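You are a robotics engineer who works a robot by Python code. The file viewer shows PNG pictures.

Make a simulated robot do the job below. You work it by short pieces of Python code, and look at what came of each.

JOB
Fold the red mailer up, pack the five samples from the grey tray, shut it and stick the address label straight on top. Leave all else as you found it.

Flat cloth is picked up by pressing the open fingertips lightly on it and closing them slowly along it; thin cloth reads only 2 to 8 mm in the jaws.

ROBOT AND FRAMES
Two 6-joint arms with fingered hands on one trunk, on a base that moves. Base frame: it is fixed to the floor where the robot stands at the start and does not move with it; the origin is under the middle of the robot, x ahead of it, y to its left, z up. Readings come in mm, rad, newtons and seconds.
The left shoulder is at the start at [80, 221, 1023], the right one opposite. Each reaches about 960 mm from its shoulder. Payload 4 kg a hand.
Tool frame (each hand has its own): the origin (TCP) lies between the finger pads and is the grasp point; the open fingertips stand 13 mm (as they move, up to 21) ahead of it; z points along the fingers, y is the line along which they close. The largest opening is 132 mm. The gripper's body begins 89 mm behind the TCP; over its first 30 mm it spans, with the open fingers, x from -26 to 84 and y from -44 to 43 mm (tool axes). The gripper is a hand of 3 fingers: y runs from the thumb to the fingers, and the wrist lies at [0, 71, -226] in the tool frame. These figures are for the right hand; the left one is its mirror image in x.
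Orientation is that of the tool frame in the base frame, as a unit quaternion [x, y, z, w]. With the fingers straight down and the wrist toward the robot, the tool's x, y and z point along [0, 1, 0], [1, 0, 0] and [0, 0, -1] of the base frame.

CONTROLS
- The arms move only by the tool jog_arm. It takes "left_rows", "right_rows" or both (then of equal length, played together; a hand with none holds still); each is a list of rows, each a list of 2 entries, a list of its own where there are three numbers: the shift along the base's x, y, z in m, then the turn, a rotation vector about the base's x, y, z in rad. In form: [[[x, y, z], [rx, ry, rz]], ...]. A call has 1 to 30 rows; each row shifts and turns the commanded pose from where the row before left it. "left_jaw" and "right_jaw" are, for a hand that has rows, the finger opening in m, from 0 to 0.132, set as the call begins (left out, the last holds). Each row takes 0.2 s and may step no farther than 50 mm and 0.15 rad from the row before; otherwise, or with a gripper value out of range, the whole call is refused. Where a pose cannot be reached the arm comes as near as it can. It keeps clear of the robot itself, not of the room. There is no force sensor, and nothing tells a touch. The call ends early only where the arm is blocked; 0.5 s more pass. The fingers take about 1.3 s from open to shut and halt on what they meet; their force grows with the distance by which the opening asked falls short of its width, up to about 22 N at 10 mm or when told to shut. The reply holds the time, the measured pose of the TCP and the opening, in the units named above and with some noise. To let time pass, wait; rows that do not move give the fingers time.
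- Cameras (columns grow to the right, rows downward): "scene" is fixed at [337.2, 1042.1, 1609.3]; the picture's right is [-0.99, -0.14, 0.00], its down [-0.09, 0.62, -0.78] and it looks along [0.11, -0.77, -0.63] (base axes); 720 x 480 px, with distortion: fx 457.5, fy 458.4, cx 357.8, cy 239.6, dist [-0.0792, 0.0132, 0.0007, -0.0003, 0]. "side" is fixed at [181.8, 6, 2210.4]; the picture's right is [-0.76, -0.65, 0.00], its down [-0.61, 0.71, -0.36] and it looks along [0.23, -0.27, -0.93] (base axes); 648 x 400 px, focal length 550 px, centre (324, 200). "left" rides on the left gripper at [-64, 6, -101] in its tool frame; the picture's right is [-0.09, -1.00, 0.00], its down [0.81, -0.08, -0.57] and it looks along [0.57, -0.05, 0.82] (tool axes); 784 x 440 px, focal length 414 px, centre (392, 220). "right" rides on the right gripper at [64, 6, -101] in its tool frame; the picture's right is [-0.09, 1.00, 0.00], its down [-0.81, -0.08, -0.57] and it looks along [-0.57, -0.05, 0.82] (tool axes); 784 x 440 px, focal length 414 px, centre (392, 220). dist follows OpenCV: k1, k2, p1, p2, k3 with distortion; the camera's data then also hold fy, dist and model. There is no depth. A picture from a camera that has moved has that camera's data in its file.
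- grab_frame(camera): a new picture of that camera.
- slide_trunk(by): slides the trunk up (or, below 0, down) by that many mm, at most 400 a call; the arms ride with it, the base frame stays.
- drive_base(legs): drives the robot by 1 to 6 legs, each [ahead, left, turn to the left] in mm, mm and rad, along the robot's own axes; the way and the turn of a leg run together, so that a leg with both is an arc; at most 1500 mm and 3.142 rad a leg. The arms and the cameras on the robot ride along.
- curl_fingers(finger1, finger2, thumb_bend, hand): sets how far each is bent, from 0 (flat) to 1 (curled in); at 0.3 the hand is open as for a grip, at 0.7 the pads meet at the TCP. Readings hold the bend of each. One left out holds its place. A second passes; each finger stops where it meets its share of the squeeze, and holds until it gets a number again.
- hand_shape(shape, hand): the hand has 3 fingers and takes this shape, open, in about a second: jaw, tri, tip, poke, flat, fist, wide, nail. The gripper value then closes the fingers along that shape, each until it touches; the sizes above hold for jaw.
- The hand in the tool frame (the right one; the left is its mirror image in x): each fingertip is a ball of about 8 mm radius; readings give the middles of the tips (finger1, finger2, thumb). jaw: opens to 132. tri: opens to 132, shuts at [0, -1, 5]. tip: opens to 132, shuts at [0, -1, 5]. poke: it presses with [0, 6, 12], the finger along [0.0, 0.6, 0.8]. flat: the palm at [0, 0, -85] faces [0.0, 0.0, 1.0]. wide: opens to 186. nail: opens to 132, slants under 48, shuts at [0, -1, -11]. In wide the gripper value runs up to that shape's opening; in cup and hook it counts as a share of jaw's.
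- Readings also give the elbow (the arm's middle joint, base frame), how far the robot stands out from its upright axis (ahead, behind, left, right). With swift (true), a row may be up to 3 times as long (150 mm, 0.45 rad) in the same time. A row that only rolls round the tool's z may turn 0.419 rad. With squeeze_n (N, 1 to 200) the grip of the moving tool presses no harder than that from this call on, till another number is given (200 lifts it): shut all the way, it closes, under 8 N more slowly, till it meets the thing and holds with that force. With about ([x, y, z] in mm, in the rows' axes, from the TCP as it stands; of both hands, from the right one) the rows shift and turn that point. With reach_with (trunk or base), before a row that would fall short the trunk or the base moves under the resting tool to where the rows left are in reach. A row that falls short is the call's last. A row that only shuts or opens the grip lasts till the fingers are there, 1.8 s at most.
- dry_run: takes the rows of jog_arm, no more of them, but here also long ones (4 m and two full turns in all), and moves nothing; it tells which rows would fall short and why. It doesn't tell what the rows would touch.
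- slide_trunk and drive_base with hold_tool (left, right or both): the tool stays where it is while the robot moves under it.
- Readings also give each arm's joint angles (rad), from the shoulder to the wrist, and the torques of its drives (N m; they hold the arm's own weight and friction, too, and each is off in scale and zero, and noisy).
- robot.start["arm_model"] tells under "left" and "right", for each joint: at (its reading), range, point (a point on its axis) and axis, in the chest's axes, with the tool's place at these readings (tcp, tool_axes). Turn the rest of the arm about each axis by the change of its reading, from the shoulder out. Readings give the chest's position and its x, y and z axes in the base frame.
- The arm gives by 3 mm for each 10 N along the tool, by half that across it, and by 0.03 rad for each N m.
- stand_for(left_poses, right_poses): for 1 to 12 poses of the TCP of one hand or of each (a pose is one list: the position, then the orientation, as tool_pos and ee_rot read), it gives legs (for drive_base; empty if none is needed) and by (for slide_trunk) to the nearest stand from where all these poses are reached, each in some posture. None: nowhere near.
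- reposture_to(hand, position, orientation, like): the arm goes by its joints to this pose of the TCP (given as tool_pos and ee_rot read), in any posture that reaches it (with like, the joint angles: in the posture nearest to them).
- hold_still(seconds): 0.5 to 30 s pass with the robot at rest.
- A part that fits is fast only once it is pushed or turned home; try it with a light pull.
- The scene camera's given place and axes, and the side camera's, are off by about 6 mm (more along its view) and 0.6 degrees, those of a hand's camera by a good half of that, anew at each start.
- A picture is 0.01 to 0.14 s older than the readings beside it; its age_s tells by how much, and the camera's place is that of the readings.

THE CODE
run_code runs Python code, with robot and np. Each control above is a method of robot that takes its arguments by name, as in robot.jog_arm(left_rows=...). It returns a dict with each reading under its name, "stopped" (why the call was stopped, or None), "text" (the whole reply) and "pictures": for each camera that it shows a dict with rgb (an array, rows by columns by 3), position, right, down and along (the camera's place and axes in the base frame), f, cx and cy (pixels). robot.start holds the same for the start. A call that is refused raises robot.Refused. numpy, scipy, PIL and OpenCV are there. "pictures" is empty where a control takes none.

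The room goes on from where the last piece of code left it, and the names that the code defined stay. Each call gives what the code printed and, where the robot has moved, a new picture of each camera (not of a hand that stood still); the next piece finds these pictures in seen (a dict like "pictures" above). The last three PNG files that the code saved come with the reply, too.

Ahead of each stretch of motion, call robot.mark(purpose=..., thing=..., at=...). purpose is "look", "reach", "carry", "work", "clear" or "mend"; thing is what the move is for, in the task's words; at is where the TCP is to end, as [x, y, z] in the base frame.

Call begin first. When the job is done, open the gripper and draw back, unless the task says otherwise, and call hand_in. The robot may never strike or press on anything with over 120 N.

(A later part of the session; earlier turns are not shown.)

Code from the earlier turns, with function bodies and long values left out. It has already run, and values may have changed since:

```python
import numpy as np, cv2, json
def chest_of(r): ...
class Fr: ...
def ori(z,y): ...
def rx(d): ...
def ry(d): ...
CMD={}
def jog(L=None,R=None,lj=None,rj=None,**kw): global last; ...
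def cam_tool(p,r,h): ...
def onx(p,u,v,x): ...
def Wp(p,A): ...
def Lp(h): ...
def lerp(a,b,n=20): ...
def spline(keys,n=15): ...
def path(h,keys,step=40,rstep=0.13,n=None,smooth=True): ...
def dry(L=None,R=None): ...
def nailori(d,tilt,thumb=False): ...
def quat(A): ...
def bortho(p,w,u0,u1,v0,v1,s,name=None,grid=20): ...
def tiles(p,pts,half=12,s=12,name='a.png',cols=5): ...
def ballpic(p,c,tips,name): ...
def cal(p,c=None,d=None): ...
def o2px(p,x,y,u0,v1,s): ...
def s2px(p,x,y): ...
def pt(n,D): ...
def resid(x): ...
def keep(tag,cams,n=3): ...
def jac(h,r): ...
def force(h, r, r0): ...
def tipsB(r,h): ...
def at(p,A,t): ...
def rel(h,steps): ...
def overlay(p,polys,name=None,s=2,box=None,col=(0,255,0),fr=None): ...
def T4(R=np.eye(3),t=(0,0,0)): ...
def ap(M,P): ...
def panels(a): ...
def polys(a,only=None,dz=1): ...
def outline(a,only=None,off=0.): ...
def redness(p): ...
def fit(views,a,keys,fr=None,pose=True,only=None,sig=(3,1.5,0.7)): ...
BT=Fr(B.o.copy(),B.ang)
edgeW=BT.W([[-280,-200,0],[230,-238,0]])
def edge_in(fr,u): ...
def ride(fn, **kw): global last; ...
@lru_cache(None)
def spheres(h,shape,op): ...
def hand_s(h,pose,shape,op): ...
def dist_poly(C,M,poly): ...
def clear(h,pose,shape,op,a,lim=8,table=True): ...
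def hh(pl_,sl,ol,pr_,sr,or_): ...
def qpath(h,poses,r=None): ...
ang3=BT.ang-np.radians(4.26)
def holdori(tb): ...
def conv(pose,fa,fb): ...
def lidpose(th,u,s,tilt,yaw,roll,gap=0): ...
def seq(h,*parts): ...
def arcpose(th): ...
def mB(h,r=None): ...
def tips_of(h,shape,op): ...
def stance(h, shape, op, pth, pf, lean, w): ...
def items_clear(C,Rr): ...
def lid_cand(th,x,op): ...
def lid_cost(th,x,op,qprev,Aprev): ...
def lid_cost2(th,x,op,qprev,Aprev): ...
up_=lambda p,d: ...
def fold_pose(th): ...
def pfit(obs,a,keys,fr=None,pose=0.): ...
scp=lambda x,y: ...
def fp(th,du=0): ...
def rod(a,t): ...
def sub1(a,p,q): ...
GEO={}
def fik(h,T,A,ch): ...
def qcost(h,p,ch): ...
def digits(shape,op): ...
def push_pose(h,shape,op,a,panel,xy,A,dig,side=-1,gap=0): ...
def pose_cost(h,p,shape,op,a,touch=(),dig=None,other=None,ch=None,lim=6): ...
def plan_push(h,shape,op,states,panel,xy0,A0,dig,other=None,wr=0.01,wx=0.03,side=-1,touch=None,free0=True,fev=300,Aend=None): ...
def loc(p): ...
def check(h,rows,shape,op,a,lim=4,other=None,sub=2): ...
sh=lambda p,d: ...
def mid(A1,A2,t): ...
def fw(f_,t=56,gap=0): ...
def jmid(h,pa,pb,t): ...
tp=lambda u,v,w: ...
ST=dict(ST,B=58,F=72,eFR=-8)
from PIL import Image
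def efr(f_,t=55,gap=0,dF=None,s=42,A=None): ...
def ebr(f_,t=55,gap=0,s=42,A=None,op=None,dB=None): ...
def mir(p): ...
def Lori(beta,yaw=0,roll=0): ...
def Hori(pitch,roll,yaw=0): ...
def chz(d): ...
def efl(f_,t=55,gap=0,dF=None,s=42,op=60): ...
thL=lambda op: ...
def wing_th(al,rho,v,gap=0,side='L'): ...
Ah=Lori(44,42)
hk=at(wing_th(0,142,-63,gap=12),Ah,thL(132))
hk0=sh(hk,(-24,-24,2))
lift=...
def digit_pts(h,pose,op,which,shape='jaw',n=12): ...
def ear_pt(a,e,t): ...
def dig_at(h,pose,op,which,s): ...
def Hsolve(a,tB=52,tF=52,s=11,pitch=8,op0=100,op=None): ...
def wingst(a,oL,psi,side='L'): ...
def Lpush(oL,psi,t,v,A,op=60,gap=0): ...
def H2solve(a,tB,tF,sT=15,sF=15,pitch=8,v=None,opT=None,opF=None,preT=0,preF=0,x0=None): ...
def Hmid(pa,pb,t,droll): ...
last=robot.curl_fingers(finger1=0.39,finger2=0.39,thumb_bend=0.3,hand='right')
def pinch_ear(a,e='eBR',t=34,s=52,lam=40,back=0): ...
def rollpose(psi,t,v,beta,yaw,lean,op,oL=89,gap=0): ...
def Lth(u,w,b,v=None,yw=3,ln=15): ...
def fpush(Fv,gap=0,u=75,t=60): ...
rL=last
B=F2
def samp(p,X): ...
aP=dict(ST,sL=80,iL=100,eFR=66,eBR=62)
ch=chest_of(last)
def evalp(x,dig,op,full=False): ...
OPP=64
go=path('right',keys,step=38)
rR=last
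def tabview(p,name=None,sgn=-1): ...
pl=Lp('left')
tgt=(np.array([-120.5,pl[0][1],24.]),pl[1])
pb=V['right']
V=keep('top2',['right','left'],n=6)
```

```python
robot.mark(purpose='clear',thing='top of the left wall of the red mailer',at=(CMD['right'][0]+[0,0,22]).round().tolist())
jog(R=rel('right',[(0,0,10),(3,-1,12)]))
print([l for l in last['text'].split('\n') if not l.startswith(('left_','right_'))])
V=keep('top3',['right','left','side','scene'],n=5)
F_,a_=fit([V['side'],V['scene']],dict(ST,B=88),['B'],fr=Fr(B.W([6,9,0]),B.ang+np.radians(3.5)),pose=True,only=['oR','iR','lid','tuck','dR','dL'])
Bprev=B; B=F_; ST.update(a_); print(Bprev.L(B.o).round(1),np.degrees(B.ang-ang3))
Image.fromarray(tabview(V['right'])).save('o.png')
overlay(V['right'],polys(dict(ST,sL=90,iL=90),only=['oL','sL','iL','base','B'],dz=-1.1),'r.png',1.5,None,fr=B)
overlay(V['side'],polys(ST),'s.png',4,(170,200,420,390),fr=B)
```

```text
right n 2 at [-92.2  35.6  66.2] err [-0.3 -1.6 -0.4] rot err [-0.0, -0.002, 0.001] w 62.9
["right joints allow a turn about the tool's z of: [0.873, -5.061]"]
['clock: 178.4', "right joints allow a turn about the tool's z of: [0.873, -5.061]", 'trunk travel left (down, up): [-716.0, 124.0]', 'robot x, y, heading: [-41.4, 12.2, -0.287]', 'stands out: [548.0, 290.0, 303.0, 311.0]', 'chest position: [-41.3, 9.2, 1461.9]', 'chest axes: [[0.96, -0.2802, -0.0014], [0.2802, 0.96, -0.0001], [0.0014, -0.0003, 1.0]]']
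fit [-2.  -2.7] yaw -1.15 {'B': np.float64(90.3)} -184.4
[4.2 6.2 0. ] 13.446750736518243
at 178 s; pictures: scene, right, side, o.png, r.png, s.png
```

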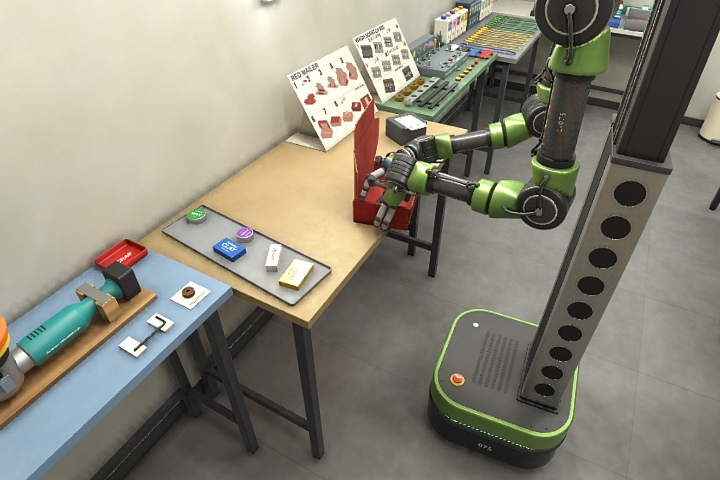

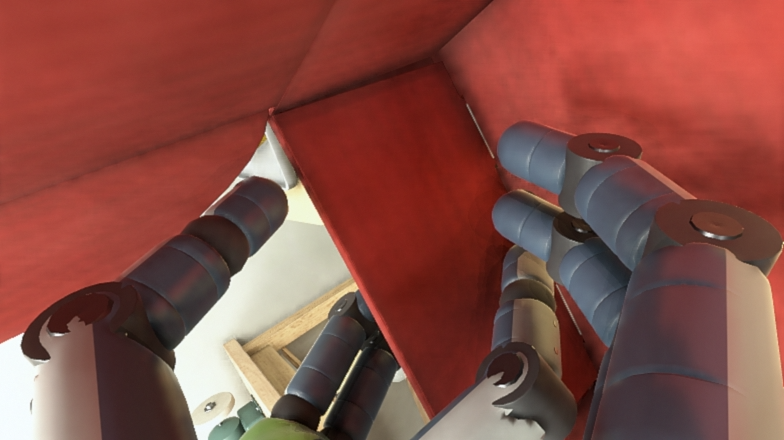

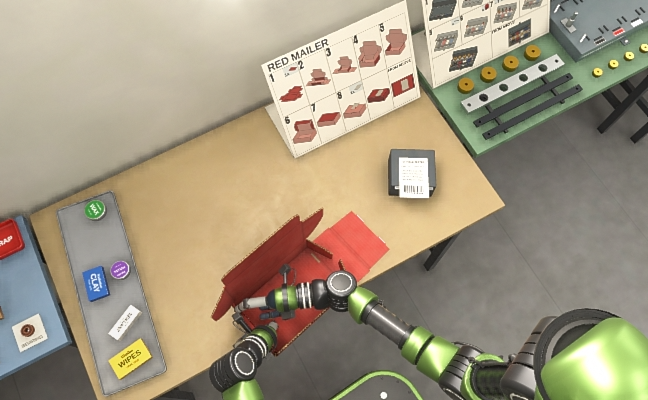

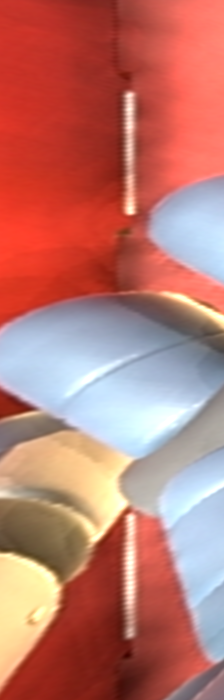

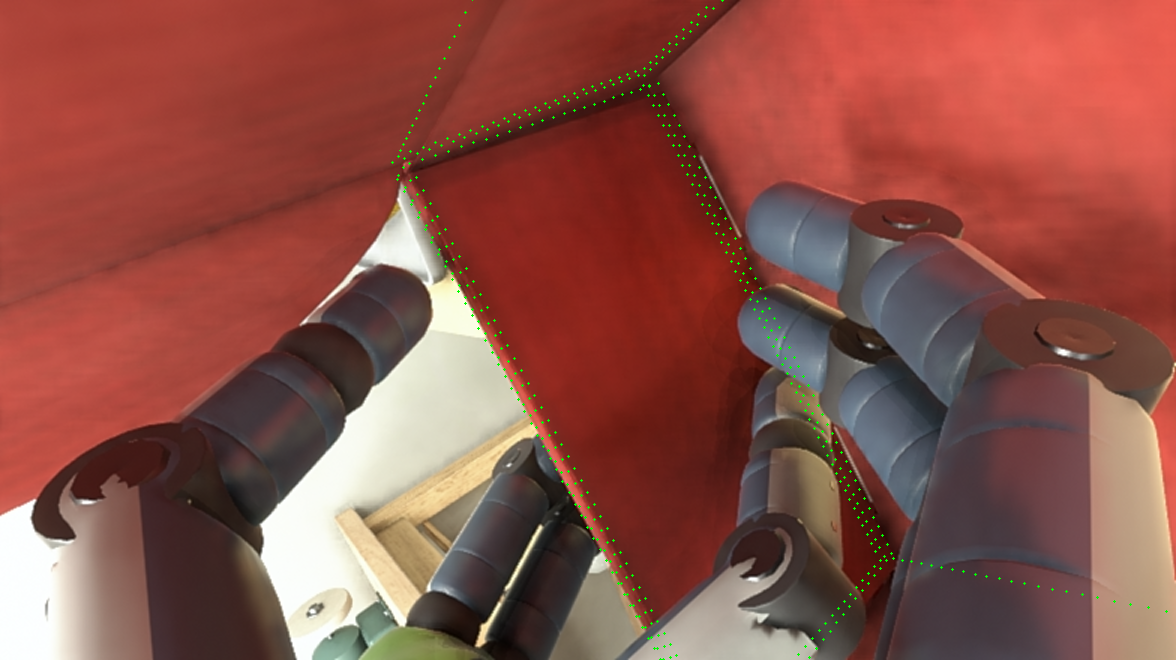

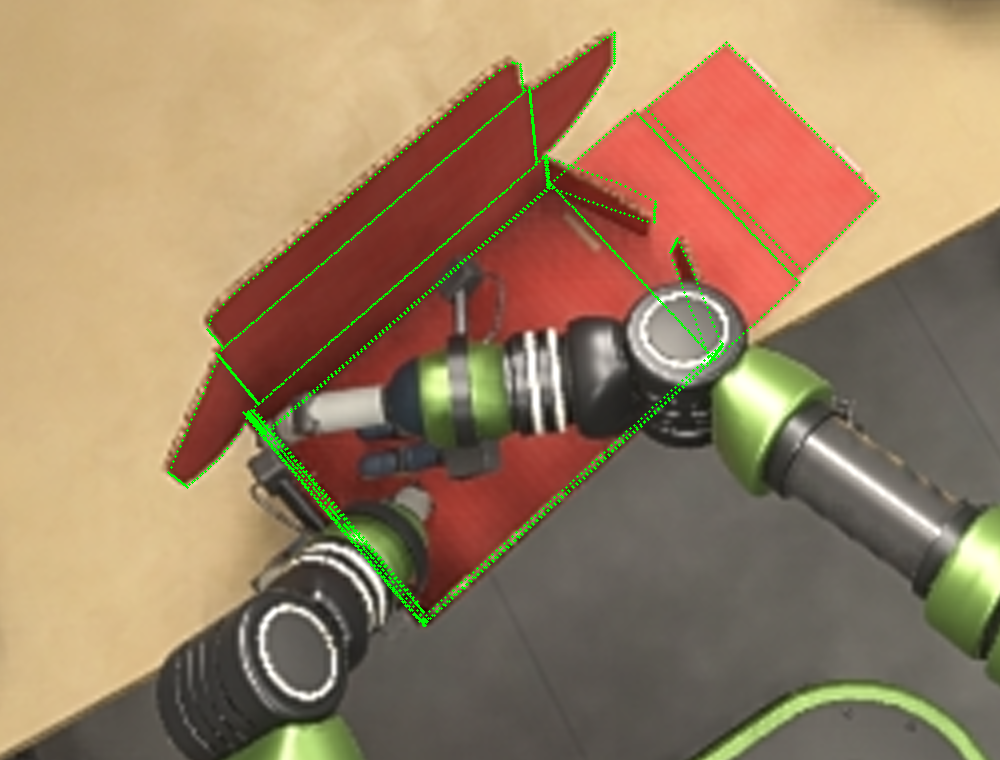

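```python
ST.update(sL=90,iL=90,oL=90,F=85,B=90,eBR=69,eFR=67)
print('origin in BT',BT.L(B.o).round(1),'L',mB('left')[0].round(1),tipsB(last,'left').round(0).tolist())
# target frame
T0=Fr(BT.W([-10,-177,0]),ang3-np.radians(2.5)); T0.o[2]=B.o[2]
print([round(float(edge_in(T0,u))) for u in (-123,0,123,180,278)])
T0=Fr(T0.W([0,float(edge_in(T0,0))+42,0]),T0.ang); print([round(float(edge_in(T0,u))) for u in (-123,0,123,180,278)],B.L(T0.o).round())
def earhook(uf,wf=45,op=60,lean=16,vc=-2,wth=None):
    f1,f2,th=tips_of('right','jaw',op); fm=(f1+f2)/2
    best=None
    for tl in np.arange(10,40,0.5):
        A=rx(lean)@ry(-tl)@ori([0,0,-1],[1,0,0]); p=at([uf,vc,wf],A,fm); e=abs((p[0]+A@th)[2]-(wth if wth is not None else 10.5))
        if best is None or e<best[0]: best=(e,p,tl)
    return best[1]
Bc=B; B=T0
eh=earhook(113); print(eh[0].round(),eh[1].round(2),(np.array(tips_of('right','jaw',60))@eh[1].T+eh[0]).round(),fik('right',*Wp(*eh),ch)[0].round())
aE=dict(ST,eBR=105,eFR=105)
print(clear('right',eh,'jaw',60,aE,lim=14),clear('right',eh,'jaw',60,dict(aE,oR=88),lim=8))
p=sh(eh,(50,0,8)); print(clear('right',p,'jaw',60,ST,lim=14))
# left hook search
for b,yw,ln in ((35,60,0),(35,75,0),(35,90,0),(25,75,0),(45,75,0),(35,75,-30),(35,75,30)):
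    out=[]
    for al,rho,g in ((0,58,8),(45,58,0),(88,58,0)):
        p=at(wing_th(al,rho,-62,g,'R'),Lori(b,yw,ln),thL(110)); q,s_,el=fik('left',*Wp(*p),ch)
        out.append((q.round().astype(int).tolist(),round(s_),hh(p,'jaw',110,eh,'jaw',60)[0],clear('left',p,'jaw',110,dict(aE,oR=al),lim=5)))
    print(b,yw,ln); [print('    ',o) for o in out]
B=Bc
```

```text
origin in BT [  17.6 -172.4    0. ] L [-127.8  -11.9   23.4] [[-148.0, 3.0, 22.0], [-150.0, -20.0, 14.0], [-106.0, -13.0, 19.0]]
[-48, -43, -38, -35, -31]
[-47, -42, -37, -34, -30] [-28.  -1.   0.]
[77.  2. 31.] [[ 0.    0.88  0.48]
 [ 0.96 -0.13  0.24]
 [ 0.28  0.46 -0.84]] [[113.  10.  48.]
 [113. -14.  42.]
 [ 45.   8.  10.]] [-31.   3.  87.  -1. -71. 127.]
{'thd/base+': 4, 'thT/base+': 0, 'f1m/eBR-': 8, 'f1d/eBR-': 0, 'f1T/eBR-': 1, 'f1m/eFR-': 9, 'f1d/eFR-': 10, 'f2m/eFR+': 2, 'f2m/eFR-': -7, 'f2d/eFR-': -3, 'f2T/eFR-': 1, 'thd/table': 6, 'thT/table': 2} {'thd/base+': 4, 'thT/base+': 0, 'f1m/eBR-': 8, 'f1d/eBR-': 0, 'f1T/eBR-': 1, 'f2m/eFR+': 2, 'f2m/eFR-': -7, 'f2d/eFR-': -3, 'f2T/eFR-': 1, 'f1m/oR+': 7, 'f1d/oR+': 4, 'f1T/oR+': 3, 'f2m/oR+': 7, 'f2d/oR+': 3, 'f2T/oR+': 3, 'f1m/sR+': 7, 'f1d/sR+': 8, 'thd/table': 6, 'thT/table': 2}
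{'thd/base+': 12, 'thT/base+': 8, 'f1d/eBR-': 6, 'f1T/eBR-': 6, 'f2m/eFR-': 3, 'f2d/eFR-': 2, 'f2T/eFR-': 4, 'thT/table': 10}
35 60 0
     ([-64, 3, 37, -149, -59, -19], 0, 81, {'thm/oR+': -2, 'thm/oR-': -7, 'thd/oR-': -2})
     ([-62, -8, 62, -144, -47, -28], 0, 60, {'thm/oR+': -1, 'thd/oR+': -6, 'thd/oR-': -9, 'thT/oR-': 0})
     ([-57, -15, 73, -149, -41, -26], 0, 32, {'thm/F-': -7, 'thm/F+': -8, 'thd/F+': -1, 'thm/eFR+': -5, 'thm/eFR-': -9, 'thd/eFR-': -4, 'thm/oR+': -6, 'thd/oR+': -9, 'thd/oR-': -7, 'thT/oR-': 0, 'thm/sR+': -2, 'thd/sR+': 0, 'thd/sR-': 3, 'thm/iR+': 3})
35 75 0
     ([-75, 14, 21, -124, -74, -28], 2, 86, {'thm/oR+': 1, 'thm/oR-': -5, 'thd/oR-': -2})
     ([-74, -2, 56, -118, -63, -46], 0, 60, {'thm/oR+': -3, 'thd/oR+': -9, 'thd/oR-': -7, 'thT/oR-': 0})
     ([-71, -9, 69, -118, -59, -49], 0, 32, {'thm/F-': -3, 'thm/F+': -3, 'thd/F+': 1, 'thm/eFR-': -4, 'thd/eFR-': 0, 'thm/oR-': -5, 'thd/oR-': -6, 'thT/oR-': 0, 'thm/sR-': 0, 'thd/sR-': 1, 'thm/iR-': 4})
35 90 0
     ([-80, 18, 21, -106, -83, -37], 29, 86, {'thm/oR+': 2, 'thm/oR-': -4, 'thd/oR-': -2})
     ([-80, 10, 41, -105, -80, -49], 0, 60, {'thm/oR+': -4, 'thd/oR-': -7, 'thT/oR-': 0, 'thm/sR+': 2, 'thd/sR-': 3})
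     ([-78, 0, 59, -104, -76, -56], 0, 32, {'thm/F-': 3, 'thd/F+': 5, 'thm/eFR-': 2, 'thd/eFR-': 4, 'thm/oR-': 0, 'thd/oR-': -1, 'thT/oR-': 0, 'thm/sR-': 3, 'thd/sR-': 3})
25 75 0
     ([-75, 13, 21, -129, -84, -26], 44, 86, {'thm/oR-': -1, 'thd/oR-': 1})
     ([-74, 9, 30, -129, -80, -30], 0, 60, {'thm/oR+': -2, 'thd/oR-': -8, 'thT/oR-': 0})
     ([-71, -3, 52, -130, -72, -37], 0, 32, {'thm/F-': -3, 'thd/F+': 0, 'thm/eFR-': -4, 'thd/eFR-': -1, 'thm/oR+': 4, 'thm/oR-': -3, 'thd/oR-': -6, 'thT/oR-': 0, 'thm/sR-': 4, 'thd/sR-': 4})
45 75 0
     ([-74, 2, 50, -111, -57, -48], 0, 83, {'thm/oR+': -8, 'thd/oR-': -5})
     ([-73, -6, 70, -104, -53, -61], 0, 60, {'thm/oR+': -3, 'thd/oR+': -8, 'thd/oR-': -8, 'thT/oR-': 0, 'thm/sR+': 3, 'thd/sR+': 3})
     ([-70, -13, 81, -103, -49, -65], 0, 32, {'thm/F-': 0, 'thm/F+': -1, 'thd/F+': 2, 'thm/eFR-': -2, 'thd/eFR-': 1, 'thm/oR-': -7, 'thd/oR-': -6, 'thT/oR-': 0, 'thm/sR-': -3, 'thd/sR-': -2, 'thm/iR-': -1, 'thd/iR-': 4})
35 75 -30
     ([-74, 13, 21, -123, -74, 2], 1, 80, {'thm/oR+': -2, 'thm/oR-': -5, 'thd/oR-': -1})
     ([-73, -2, 56, -117, -64, -16], 0, 60, {'thm/oR+': -1, 'thd/oR+': -7, 'thd/oR-': -9, 'thT/oR-': 0})
     ([-69, -10, 69, -118, -59, -19], 0, 32, {'thm/F-': -9, 'thm/F+': -9, 'thd/F+': -2, 'thm/eFR+': -5, 'thm/eFR-': -10, 'thd/eFR-': -4, 'thm/oR+': -5, 'thd/oR+': -9, 'thd/oR-': -7, 'thT/oR-': 0, 'thm/sR+': 0, 'thd/sR+': 1, 'thd/sR-': 4, 'thm/iR+': 5})
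35 75 30
     ([-76, 15, 21, -125, -73, -58], 8, 86, {'thm/oR+': 3, 'thm/oR-': -2, 'thd/oR-': -1})
     ([-75, 0, 53, -119, -63, -74], 0, 60, {'thm/oR+': 3, 'thm/oR-': -3, 'thd/oR-': -7, 'thT/oR-': 0, 'thm/sR-': 4, 'thd/sR-': 4})
     ([-72, -8, 67, -119, -58, -79], 0, 32, {'thm/F-': 4, 'thd/F+': 5, 'thm/eFR-': 4, 'thd/eFR-': 4, 'thm/oR-': 1, 'thd/oR-': -1, 'thT/oR-': 0, 'thm/sR-': 5, 'thd/sR-': 4})
at 178 s; pictures: none, as the robot has not moved
```

```python
import inspect
print(ST)
print(B.o,B.ang,T0.o,T0.ang,BT.o,BT.ang)
print(mB('left'),mB('right'))
```

```text
{'B': 90, 'lid': 0.5, 'dL': 23, 'eBL': 90, 'F': 85, 'eFR': 67, 'eFL': 90, 'eBR': 69, 'oL': 90, 'sL': 90, 'iL': 90}
[ 421.52 -143.38  800.41] -0.12670173073463653 [ 424.01 -115.18  800.41] -0.40502503608171064 [ 591.9  -175.29  800.41] -0.287040778646894
(array([-127.8 ,  -11.87,   23.39]), array([[-0.09, -1.  ,  0.03],
       [-0.95,  0.1 ,  0.29],
       [-0.3 ,  0.  , -0.96]])) (array([-95.05,  33.33,  66.19]), array([[ 0.58,  0.51, -0.63],
       [ 0.81, -0.39,  0.43],
       [-0.03, -0.76, -0.64]]))
at 178 s; pictures: none, as the robot has not moved
```

```python
from PIL import Image
P={}
for c in ['scene','side','left','right']:
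    r=robot.grab_frame(camera=c)
    P[c]=r['pictures'][c]
Image.fromarray(P['scene']['rgb']).resize((1440,960),Image.LANCZOS).save('a_scene.png')
Image.fromarray(P['side']['rgb']).resize((1296,800),Image.LANCZOS).save('a_side.png')
Image.fromarray(np.vstack([P['left']['rgb'],P['right']['rgb']])).save('a_hands.png')
print(last.keys())
print(last['text'])
```

```text
dict_keys(['stopped', 'text', 'clock', 'left_tool_pos', 'left_ee_rot', 'left_gripper_width', 'left_shape', 'left_bend', 'left_fingertips', 'left_joint angles', 'left_joint torques', 'left_elbow', 'right_tool_pos', 'right_ee_rot', 'right_gripper_width', 'right_shape', 'right_bend', 'right_fingertips', 'right_joint angles', 'right_joint torques', 'right_elbow', "right joints allow a turn about the tool's z of", 'trunk travel left (down, up)', 'robot x, y, heading', 'stands out', 'chest position', 'chest axes', 'pictures'])
clock: 178.4
left_tool_pos: [425.9, -15.1, 823.8]
left_ee_rot: [0.11, 0.983, -0.016, 0.149]
left_gripper_width: 25.3
left_shape: jaw
left_bend: [0.62, 0.62, 0.63]
left_fingertips: [[-12.4, 21.1, 4.8], [12.5, 21.1, 5.8], [0.0, -21.8, 4.2]]
left_joint angles: [-0.155, -0.19, 0.0, 1.733, 0.675, -1.182, 1.531]
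left_joint torques: [-0.06, 4.45, -0.58, 8.17, 0.35, 0.2, -0.01]
left_elbow: [67.4, 212.3, 1088.5]
right_tool_pos: [466.6, -53.3, 866.6]
right_ee_rot: [0.842, -0.336, 0.143, -0.397]
right_gripper_width: 62.9
right_shape: jaw
right_bend: [0.51, 0.51, 0.51]
right_fingertips: [[12.1, 40.6, 5.0], [-12.5, 39.9, 5.0], [0.0, -40.5, 4.3]]
right_joint angles: [-0.312, -0.028, 0.0, 1.326, 1.827, -0.829, 1.223]
right_joint torques: [0.12, 7.11, -1.08, 7.98, 0.66, -0.7, -0.35]
right_elbow: [-1.5, -223.6, 1086.6]
right joints allow a turn about the tool's z of: [0.873, -5.061]
trunk travel left (down, up): [-716.0, 124.0]
robot x, y, heading: [-41.4, 12.2, -0.287]
stands out: [548.0, 290.0, 303.0, 311.0]
chest position: [-41.3, 9.2, 1461.9]
chest axes: [[0.96, -0.2802, -0.0014], [0.2802, 0.96, -0.0001], [0.0014, -0.0003, 1.0]]
at 178 s; pictures: a_scene.png, a_side.png, a_hands.png
```

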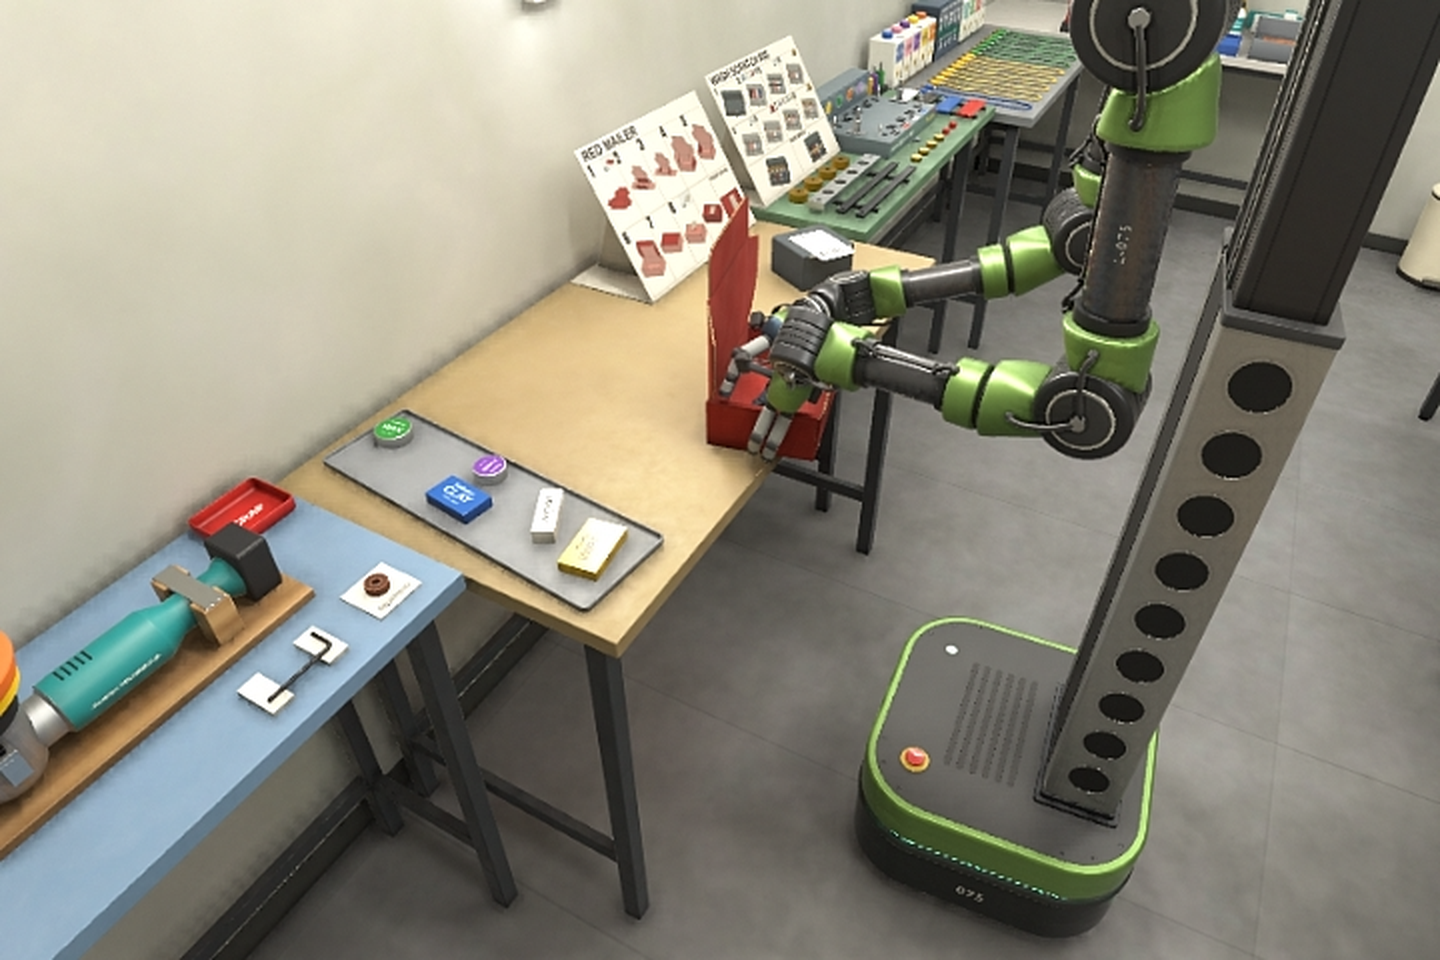

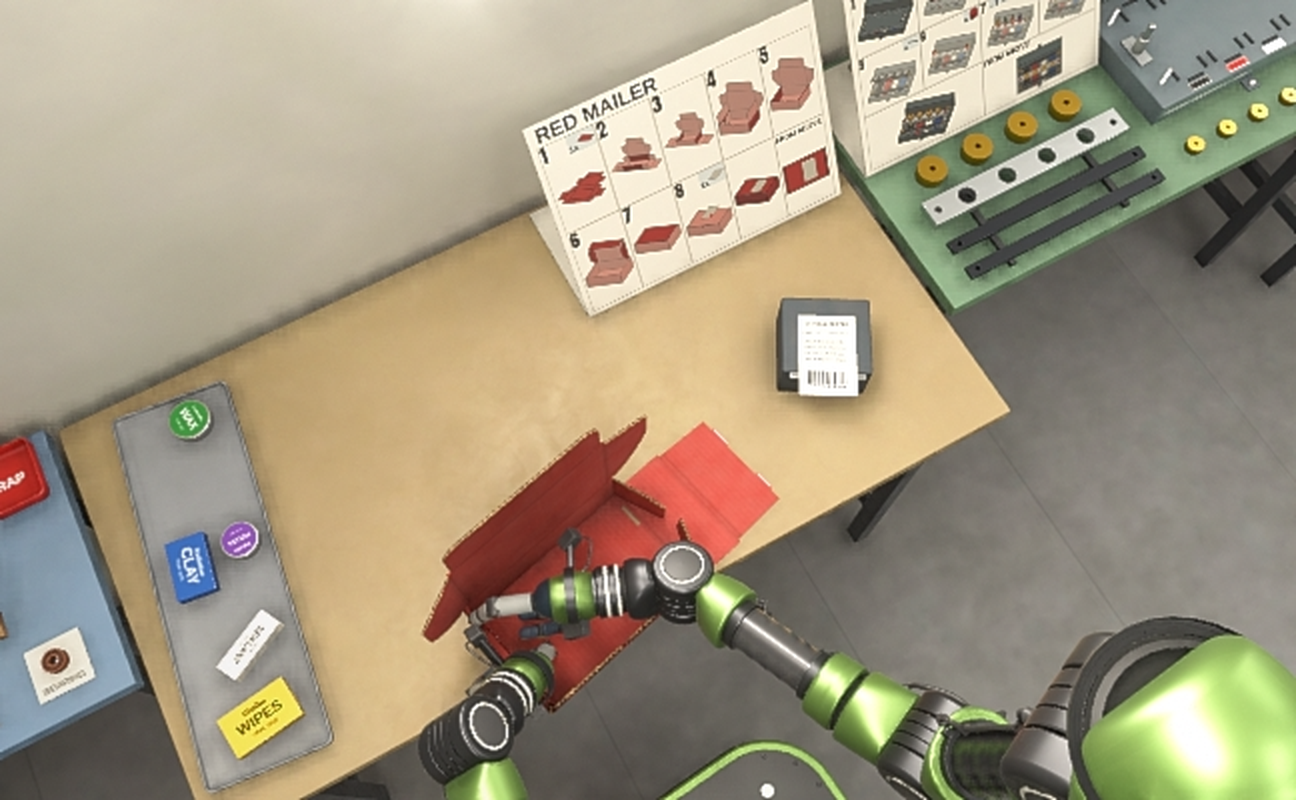

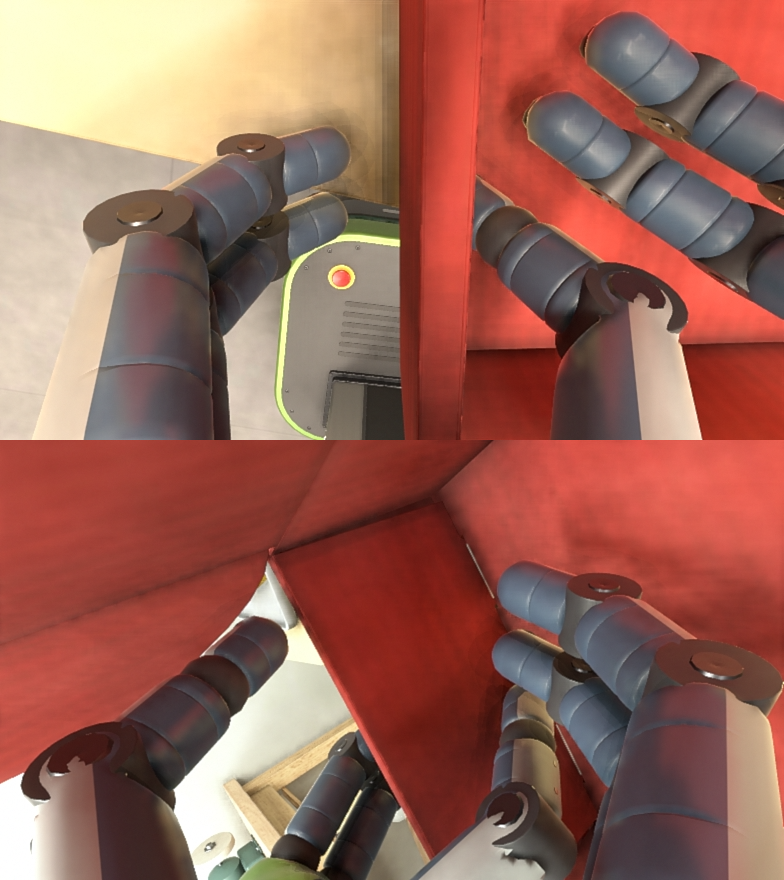

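```python
Bc=B; B=T0; ch=chest_of(last)
print('shoulders',[B.L(ch[0]+ch[1]@GEO[h]['P'][1]).round() for h in ('left','right')])
def earang(uf,vf,front):
    # ear angle when a ball at (uf,vf) leans on its outer face
    hv=-79.2 if front else 79.2; d=np.array([uf-121.3,abs(vf-hv)]); return np.degrees(np.arctan2(d[1],d[0])+np.arcsin(9.1/np.linalg.norm(d)))
for wf in (35,45,52):
  for lean in (8,16,22):
    for uf in (113,):
        eh=earhook(uf,wf=wf,lean=lean)
        f1,f2,th=[eh[0]+eh[1]@t for t in tips_of('right','jaw',60)]
        a=dict(ST,eFR=earang(f2[0],f2[1],1),eBR=earang(f1[0],f1[1],0),oR=88)
        print(wf,lean,f1.round(),f2.round(),th.round(),round(a['eFR']),round(a['eBR']),qcost('right',eh,ch)[1].round(),clear('right',eh,'jaw',60,a,lim=4))
B=Bc
print(Ah,hk,hk0)
print([ (loc(p)[0].round()) for p in lift] if isinstance(lift,list) else lift)
```

```text
shoulders [array([-160., -427.,  662.]), array([ 279., -374.,  662.])]
35 8 [113.  10.  37.] [113. -14.  33.] [40.  1. 10.] 105 104 [-25.   3.  88.  14. -74. 119.] {'thT/base+': 0, 'f1m/eBR-': 0, 'f1d/eBR-': 0, 'f1T/eBR-': 0, 'f2m/eFR-': -4, 'f2d/eFR-': 1, 'f2T/eFR-': 1, 'f1m/oR+': 3, 'f1d/oR+': 1, 'f1T/oR+': 3, 'f2m/oR+': 2, 'f2d/oR+': 1, 'f2T/oR+': 3, 'thT/table': 2}
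35 16 [113.  10.  38.] [113. -14.  32.] [40.  5. 10.] 105 104 [-28.  -1.  92.   8. -67. 120.] {'thT/base+': 0, 'f1m/eBR-': 2, 'f1d/eBR-': 1, 'f1T/eBR-': 0, 'f2m/eFR-': -7, 'f2d/eFR-': 0, 'f2T/eFR-': 1, 'f1m/oR+': 3, 'f1d/oR+': 1, 'f1T/oR+': 3, 'f2m/oR+': 3, 'f2d/oR+': 1, 'f2T/oR+': 3, 'thT/table': 2}
35 22 [113.   9.  39.] [113. -13.  31.] [40.  8. 11.] 105 104 [-30.  -3.  93.   4. -61. 122.] {'thT/base+': 1, 'f1m/eBR-': 4, 'f1d/eBR-': 1, 'f1T/eBR-': 0, 'f1m/eFR-': 3, 'f2p/eFR+': 3, 'f2m/eFR+': -6, 'f2m/eFR-': -11, 'f2d/eFR-': -1, 'f2T/eFR-': 1, 'f1m/oR+': 3, 'f1d/oR+': 1, 'f1T/oR+': 3, 'f2m/oR+': 3, 'f2d/oR+': 1, 'f2T/oR+': 3, 'thT/table': 3}
45 8 [113.  10.  47.] [113. -14.  43.] [44.  3. 10.] 105 104 [-29.   6.  85.   6. -78. 124.] {'thT/base+': 0, 'f1d/eBR-': -1, 'f1T/eBR-': 0, 'f2m/eFR-': -5, 'f2d/eFR-': -2, 'f2T/eFR-': 1, 'cam/lid+': 4, 'f1d/oR+': 4, 'f1T/oR+': 3, 'f2d/oR+': 3, 'f2T/oR+': 3, 'thT/table': 2}
45 16 [113.  10.  48.] [113. -14.  42.] [45.  8. 10.] 105 104 [-32.   3.  88.  -1. -71. 127.] {'thT/base+': 0, 'f1d/eBR-': 0, 'f1T/eBR-': 0, 'f2m/eFR+': 2, 'f2m/eFR-': -7, 'f2d/eFR-': -3, 'f2T/eFR-': 1, 'f1d/oR+': 4, 'f1T/oR+': 3, 'f2d/oR+': 3, 'f2T/oR+': 3, 'thT/table': 2}
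45 22 [113.   9.  49.] [113. -13.  41.] [45. 12. 10.] 105 104 [-34.   1.  89.  -6. -66. 130.] {'thT/base+': 0, 'f1d/eBR-': 0, 'f1T/eBR-': 0, 'f2m/eFR+': -8, 'f2m/eFR-': -8, 'f2d/eFR-': -4, 'f2T/eFR-': 1, 'f1d/oR+': 4, 'f1T/oR+': 3, 'f2d/oR+': 4, 'f2T/oR+': 3, 'thT/table': 2}
52 8 [113.  10.  54.] [113. -14.  50.] [48.  4. 10.] 105 104 [-31.   8.  82.   0. -80. 127.] {'thT/base+': 0, 'f1d/eBR-': -1, 'f1T/eBR-': 0, 'f2m/eFR-': 0, 'f2d/eFR-': -3, 'f2T/eFR-': 1, 'cam/lid+': 2, 'f1T/oR+': 3, 'f2T/oR+': 3, 'thT/table': 2}
52 16 [113.  10.  55.] [113. -14.  49.] [49. 10. 11.] 105 104 [-34.   5.  84.  -6. -74. 131.] {'thT/base+': 1, 'f1d/eBR-': -1, 'f1T/eBR-': 0, 'f2m/eFR+': 2, 'f2m/eFR-': -4, 'f2d/eFR-': -4, 'f2T/eFR-': 1, 'f1T/oR+': 3, 'f2T/oR+': 3, 'thT/table': 3}
52 22 [113.   9.  56.] [113. -13.  48.] [50. 15. 11.] 105 104 [-36.   4.  85. -13. -70. 135.] {'thd/base+': 4, 'thT/base+': 1, 'f1d/eBR-': 0, 'f1T/eBR-': 0, 'f2m/eFR+': -7, 'f2d/eFR-': -6, 'f2T/eFR-': 1, 'f1T/oR+': 4, 'f2T/oR+': 3, 'thT/table': 3}
[[ 0.67 -0.52  0.53]
 [-0.74 -0.46  0.48]
 [ 0.   -0.72 -0.69]] (array([-306.4 ,  -99.74,  -71.24]), array([[ 0.67, -0.52,  0.53],
       [-0.74, -0.46,  0.48],
       [ 0.  , -0.72, -0.69]])) (array([-330.4 , -123.74,  -69.24]), array([[ 0.67, -0.52,  0.53],
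       [-0.74, -0.46,  0.48],
       [ 0.  , -0.72, -0.69]]))
Traceback (most recent call last):
  File "code141", line 15, in <module>
    print([ (loc(p)[0].round()) for p in lift] if isinstance(lift,list) else lift)
             ~~~^^^
  File "code48", line 2, in loc
    def loc(p): return B.L(p[0]),B.R.T@p[1]
                                 ~~~~~^~~~~
ValueError: matmul: Input operand 1 does not have enough dimensions (has 0, gufunc core with signature (n?,k),(k,m?)->(n?,m?) requires 1)
at 178 s; pictures: none, as the robot has not moved
```

```python
B=Bc
print(BT.L(T0.o), ang3, edgeW)
def Tshift(du):
    e=np.array([np.sin(ang3),-np.cos(ang3),0]); return Fr(T0.o+e*du,T0.ang)
for du in (0,-70):
    B=Tshift(du); print('du',du,BT.L(B.o).round(),[round(edge_in(B,u)) for u in (-123,0,123,180,278)])
    eh=earhook(113,wf=35,lean=10); print(' R q',qcost('right',eh,ch)[1].round())
    for al in (0,20,45,70,88):
        a=dict(ST,eFR=106,eBR=104,oR=al); out=[]
        for be in (20,30,40,50):
            for yw in (60,75,90,105):
                for ln in (-40,-20,0,20,40):
                    p=at(wing_th(al,58,-62,0,'R'),Lori(be,yw,ln),thL(110))
                    c,q=qcost('left',p,ch); cl=clear('left',p,'jaw',110,a,lim=12); h_=hh(p,'jaw',110,eh,'jaw',60)[0]
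                    pen=sum((12-v)**2 for k,v in cl.items() if not (k[:3] in('thT','thd') and k[4:6]=='oR'))+sum(max(0,-v)**2*3 for k,v in cl.items() if k[:3]=='thd')+max(0,25-h_)**2+max(0,42-q[2])**2*.3
                    out.append((c+pen,be,yw,ln,q.round().tolist(),h_,cl))
        out.sort(key=lambda x:x[0])
        for o in out[:3]: print(' ',al,o)
B=Bc
```

```text
[ -10.12 -178.03    0.  ] -0.3613918047818524 [[ 479.35  149.87  800.41]
 [ 298.52 -328.5   800.41]]
du 0 [ -10. -178.    0.] [-47, -42, -37, -34, -30]
 R q [-26.   2.  89.  13. -72. 119.]
  0 (np.float64(489.2702524440774), 30, 60, 40, [-64.0, 7.0, 27.0, -157.0, -66.0, -53.0], 77, {'thm/oR+': -2, 'thd/oR-': -7, 'thT/oR-': 0, 'thT/sR-': 11})
  0 (np.float64(503.0951303286036), 50, 60, 0, [-63.0, -8.0, 68.0, -124.0, -31.0, -46.0], 71, {'thm/oR+': 0, 'thd/oR+': -6, 'thd/oR-': -9, 'thT/oR-': 0, 'thT/sR-': 11})
  0 (521.0, 50, 60, -20, [-56.0, -9.0, 68.0, -142.0, -26.0, -12.0], 59, {'thm/oR+': -1, 'thd/oR+': -6, 'thd/oR-': -9, 'thT/oR-': 0, 'thT/sR-': 11})
  20 (382.0, 50, 60, -20, [-56.0, -11.0, 74.0, -137.0, -23.0, -18.0], 56, {'thm/oR+': 3, 'thd/oR+': -8, 'thd/oR-': -6, 'thT/oR-': 0, 'thd/sR-': 12, 'thT/sR-': 11})
  20 (np.float64(411.7892622585665), 50, 60, 0, [-63.0, -10.0, 74.0, -119.0, -29.0, -53.0], 67, {'thm/oR+': 3, 'thd/oR+': -9, 'thd/oR-': -5, 'thT/oR-': 0, 'thd/sR+': 11, 'thd/sR-': 10, 'thT/sR-': 11})
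  20 (np.float64(437.6657286991004), 30, 60, 40, [-64.0, 1.0, 42.0, -156.0, -58.0, -57.0], 70, {'thm/oR+': -2, 'thd/oR-': -8, 'thT/oR-': 0, 'thd/sR-': 11, 'thT/sR-': 11})
  45 (np.float64(372.43407543138915), 20, 75, 40, [-70.0, 8.0, 29.0, -145.0, -74.0, -63.0], 57, {'thm/oR-': 0, 'thd/oR-': -5, 'thT/oR-': 0, 'thm/sR-': 10, 'thd/sR-': 10, 'thT/sR-': 11})
  45 (np.float64(441.3821001071173), 30, 60, 40, [-63.0, -5.0, 55.0, -155.0, -51.0, -59.0], 57, {'thm/oR+': -2, 'thd/oR-': -8, 'thT/oR-': 0, 'thm/sR+': 9, 'thd/sR-': 9, 'thT/sR-': 11})
  45 (np.float64(465.35876528913036), 50, 60, -20, [-55.0, -15.0, 81.0, -133.0, -19.0, -23.0], 49, {'thp/F-': 4, 'thm/F+': 10, 'thp/eFR-': 4, 'thm/eFR-': 9, 'thm/oR+': 5, 'thd/oR+': -7, 'thd/oR-': -6, 'thT/oR-': 0, 'thm/sR+': 11, 'thd/sR+': 9, 'thd/sR-': 9, 'thT/sR-': 11})
  70 (np.float64(278.89303546103093), 20, 75, 40, [-68.0, -1.0, 45.0, -146.0, -67.0, -66.0], 41, {'thm/oR-': 0, 'thd/oR-': -4, 'thT/oR-': 0, 'thm/sR-': 9, 'thd/sR-': 8, 'thT/sR-': 11})
  70 (np.float64(404.4457649275633), 20, 90, 40, [-77.0, 10.0, 30.0, -125.0, -82.0, -75.0], 41, {'thm/oR-': 4, 'thd/oR-': 0, 'thT/oR-': 0, 'thm/sR-': 10, 'thd/sR-': 9, 'thT/sR-': 11})
  70 (np.float64(415.90635470863845), 20, 75, 20, [-70.0, 3.0, 38.0, -140.0, -77.0, -48.0], 41, {'thm/oR-': -1, 'thd/oR-': -6, 'thT/oR-': 0, 'thm/sR-': 8, 'thd/sR-': 8, 'thT/sR-': 11})
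  88 (np.float64(356.77608978229455), 50, 105, 40, [-79.0, 17.0, 46.0, -82.0, -89.0, -103.0], 31, {'thT/eFR-': 10, 'thd/oR-': 4, 'thT/oR-': 0, 'thd/sR-': 10, 'thT/sR-': 11})
  88 (np.float64(378.4834183030433), 20, 90, 40, [-76.0, 5.0, 40.0, -126.0, -78.0, -78.0], 31, {'thm/F-': 9, 'thd/F+': 7, 'thm/eFR-': 8, 'thd/eFR-': 6, 'thT/eFR-': 10, 'thm/oR-': 6, 'thd/oR-': 1, 'thT/oR-': 0, 'thm/sR-': 12, 'thd/sR-': 10, 'thT/sR-': 11})
  88 (np.float64(379.2274996300657), 50, 90, 40, [-79.0, 4.0, 63.0, -87.0, -77.0, -109.0], 31, {'thd/eFR-': 11, 'thT/eFR-': 10, 'thm/oR-': 11, 'thd/oR-': 2, 'thT/oR-': 0, 'thm/sR-': 11, 'thd/sR-': 9, 'thT/sR-': 11})
du -70 [ -80. -173.    0.] [-47, -42, -37, -34, -30]
 R q [-34.   8.  82.  10. -70. 127.]
  0 (np.float64(422.8756718036726), 30, 75, 40, [-70.0, 3.0, 34.0, -136.0, -70.0, -65.0], 77, {'thm/oR+': -2, 'thd/oR-': -6, 'thT/oR-': 0, 'thm/sR+': 11, 'thd/sR-': 10, 'thT/sR-': 11})
  0 (np.float64(441.9575934746907), 40, 60, 40, [-61.0, -9.0, 57.0, -147.0, -48.0, -64.0], 77, {'thm/oR+': -2, 'thd/oR-': -9, 'thT/oR-': 0, 'thd/sR-': 11, 'thT/sR-': 11})
  0 (496.0, 50, 60, 0, [-52.0, -16.0, 75.0, -143.0, -26.0, -32.0], 71, {'thm/oR+': 0, 'thd/oR+': -6, 'thd/oR-': -9, 'thT/oR-': 0, 'thT/sR-': 11})
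  20 (np.float64(379.7967221514715), 20, 75, 40, [-63.0, 6.0, 24.0, -152.0, -79.0, -55.0], 70, {'thm/oR+': 7, 'thm/oR-': 0, 'thd/oR-': -5, 'thT/oR-': 0, 'thd/sR-': 11, 'thT/sR-': 11})
  20 (405.0, 50, 60, 0, [-52.0, -18.0, 81.0, -138.0, -23.0, -37.0], 67, {'thm/oR+': 3, 'thd/oR+': -9, 'thd/oR-': -5, 'thT/oR-': 0, 'thd/sR+': 11, 'thd/sR-': 10, 'thT/sR-': 11})
  20 (np.float64(422.45655119302296), 50, 75, -20, [-61.0, -16.0, 78.0, -112.0, -38.0, -36.0], 65, {'thm/oR+': 2, 'thd/oR+': -9, 'thd/oR-': -5, 'thT/oR-': 0, 'thd/sR+': 11, 'thd/sR-': 11, 'thT/sR-': 11})
  45 (np.float64(237.24008026214347), 20, 75, 40, [-61.0, -4.0, 44.0, -153.0, -69.0, -60.0], 57, {'thm/oR-': 0, 'thd/oR-': -5, 'thT/oR-': 0, 'thm/sR-': 10, 'thd/sR-': 10, 'thT/sR-': 11})
  45 (np.float64(342.5917451274183), 20, 90, 40, [-74.0, 5.0, 33.0, -128.0, -81.0, -72.0], 57, {'thm/oR-': 2, 'thd/oR-': -1, 'thT/oR-': 0, 'thm/sR-': 8, 'thd/sR-': 8, 'thT/sR-': 11})
  45 (np.float64(353.3305038413503), 20, 75, 20, [-65.0, -1.0, 38.0, -146.0, -78.0, -42.0], 57, {'thm/oR+': 6, 'thm/oR-': -1, 'thd/oR-': -6, 'thT/oR-': 0, 'thm/sR-': 10, 'thd/sR-': 9, 'thT/sR-': 11})
  70 (np.float64(215.02324282637068), 20, 90, 40, [-72.0, -3.0, 48.0, -129.0, -76.0, -76.0], 41, {'thm/oR-': 4, 'thd/oR-': 0, 'thT/oR-': 0, 'thm/sR-': 10, 'thd/sR-': 9, 'thT/sR-': 11})
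  70 (np.float64(245.53038887366304), 20, 75, 40, [-58.0, -10.0, 55.0, -155.0, -64.0, -59.0], 41, {'thm/oR-': 0, 'thd/oR-': -4, 'thT/oR-': 0, 'thm/sR-': 9, 'thd/sR-': 8, 'thT/sR-': 11})
  70 (np.float64(279.62631846044036), 30, 75, 40, [-66.0, -13.0, 66.0, -134.0, -57.0, -76.0], 41, {'thm/oR-': 0, 'thd/oR-': -3, 'thT/oR-': 0, 'thm/sR-': 6, 'thd/sR-': 6, 'thT/sR-': 11, 'thm/iR-': 10, 'thd/iR-': 12})
  88 (np.float64(226.29517328231543), 20, 90, 40, [-70.0, -6.0, 53.0, -130.0, -74.0, -77.0], 31, {'thm/F-': 9, 'thd/F+': 7, 'thm/eFR-': 8, 'thd/eFR-': 6, 'thT/eFR-': 10, 'thm/oR-': 6, 'thd/oR-': 1, 'thT/oR-': 0, 'thm/sR-': 12, 'thd/sR-': 10, 'thT/sR-': 11})
  88 (np.float64(251.44066430750868), 30, 90, 40, [-74.0, -8.0, 63.0, -114.0, -71.0, -89.0], 31, {'thm/F-': 12, 'thd/F+': 9, 'thm/eFR-': 11, 'thd/eFR-': 9, 'thT/eFR-': 10, 'thm/oR-': 7, 'thd/oR-': 1, 'thT/oR-': 0, 'thm/sR-': 11, 'thd/sR-': 9, 'thT/sR-': 11})
  88 (np.float64(255.35799060270395), 50, 105, 40, [-76.0, 4.0, 63.0, -83.0, -87.0, -108.0], 31, {'thT/eFR-': 10, 'thd/oR-': 4, 'thT/oR-': 0, 'thd/sR-': 10, 'thT/sR-': 11})
at 178 s; pictures: none, as the robot has not moved
```

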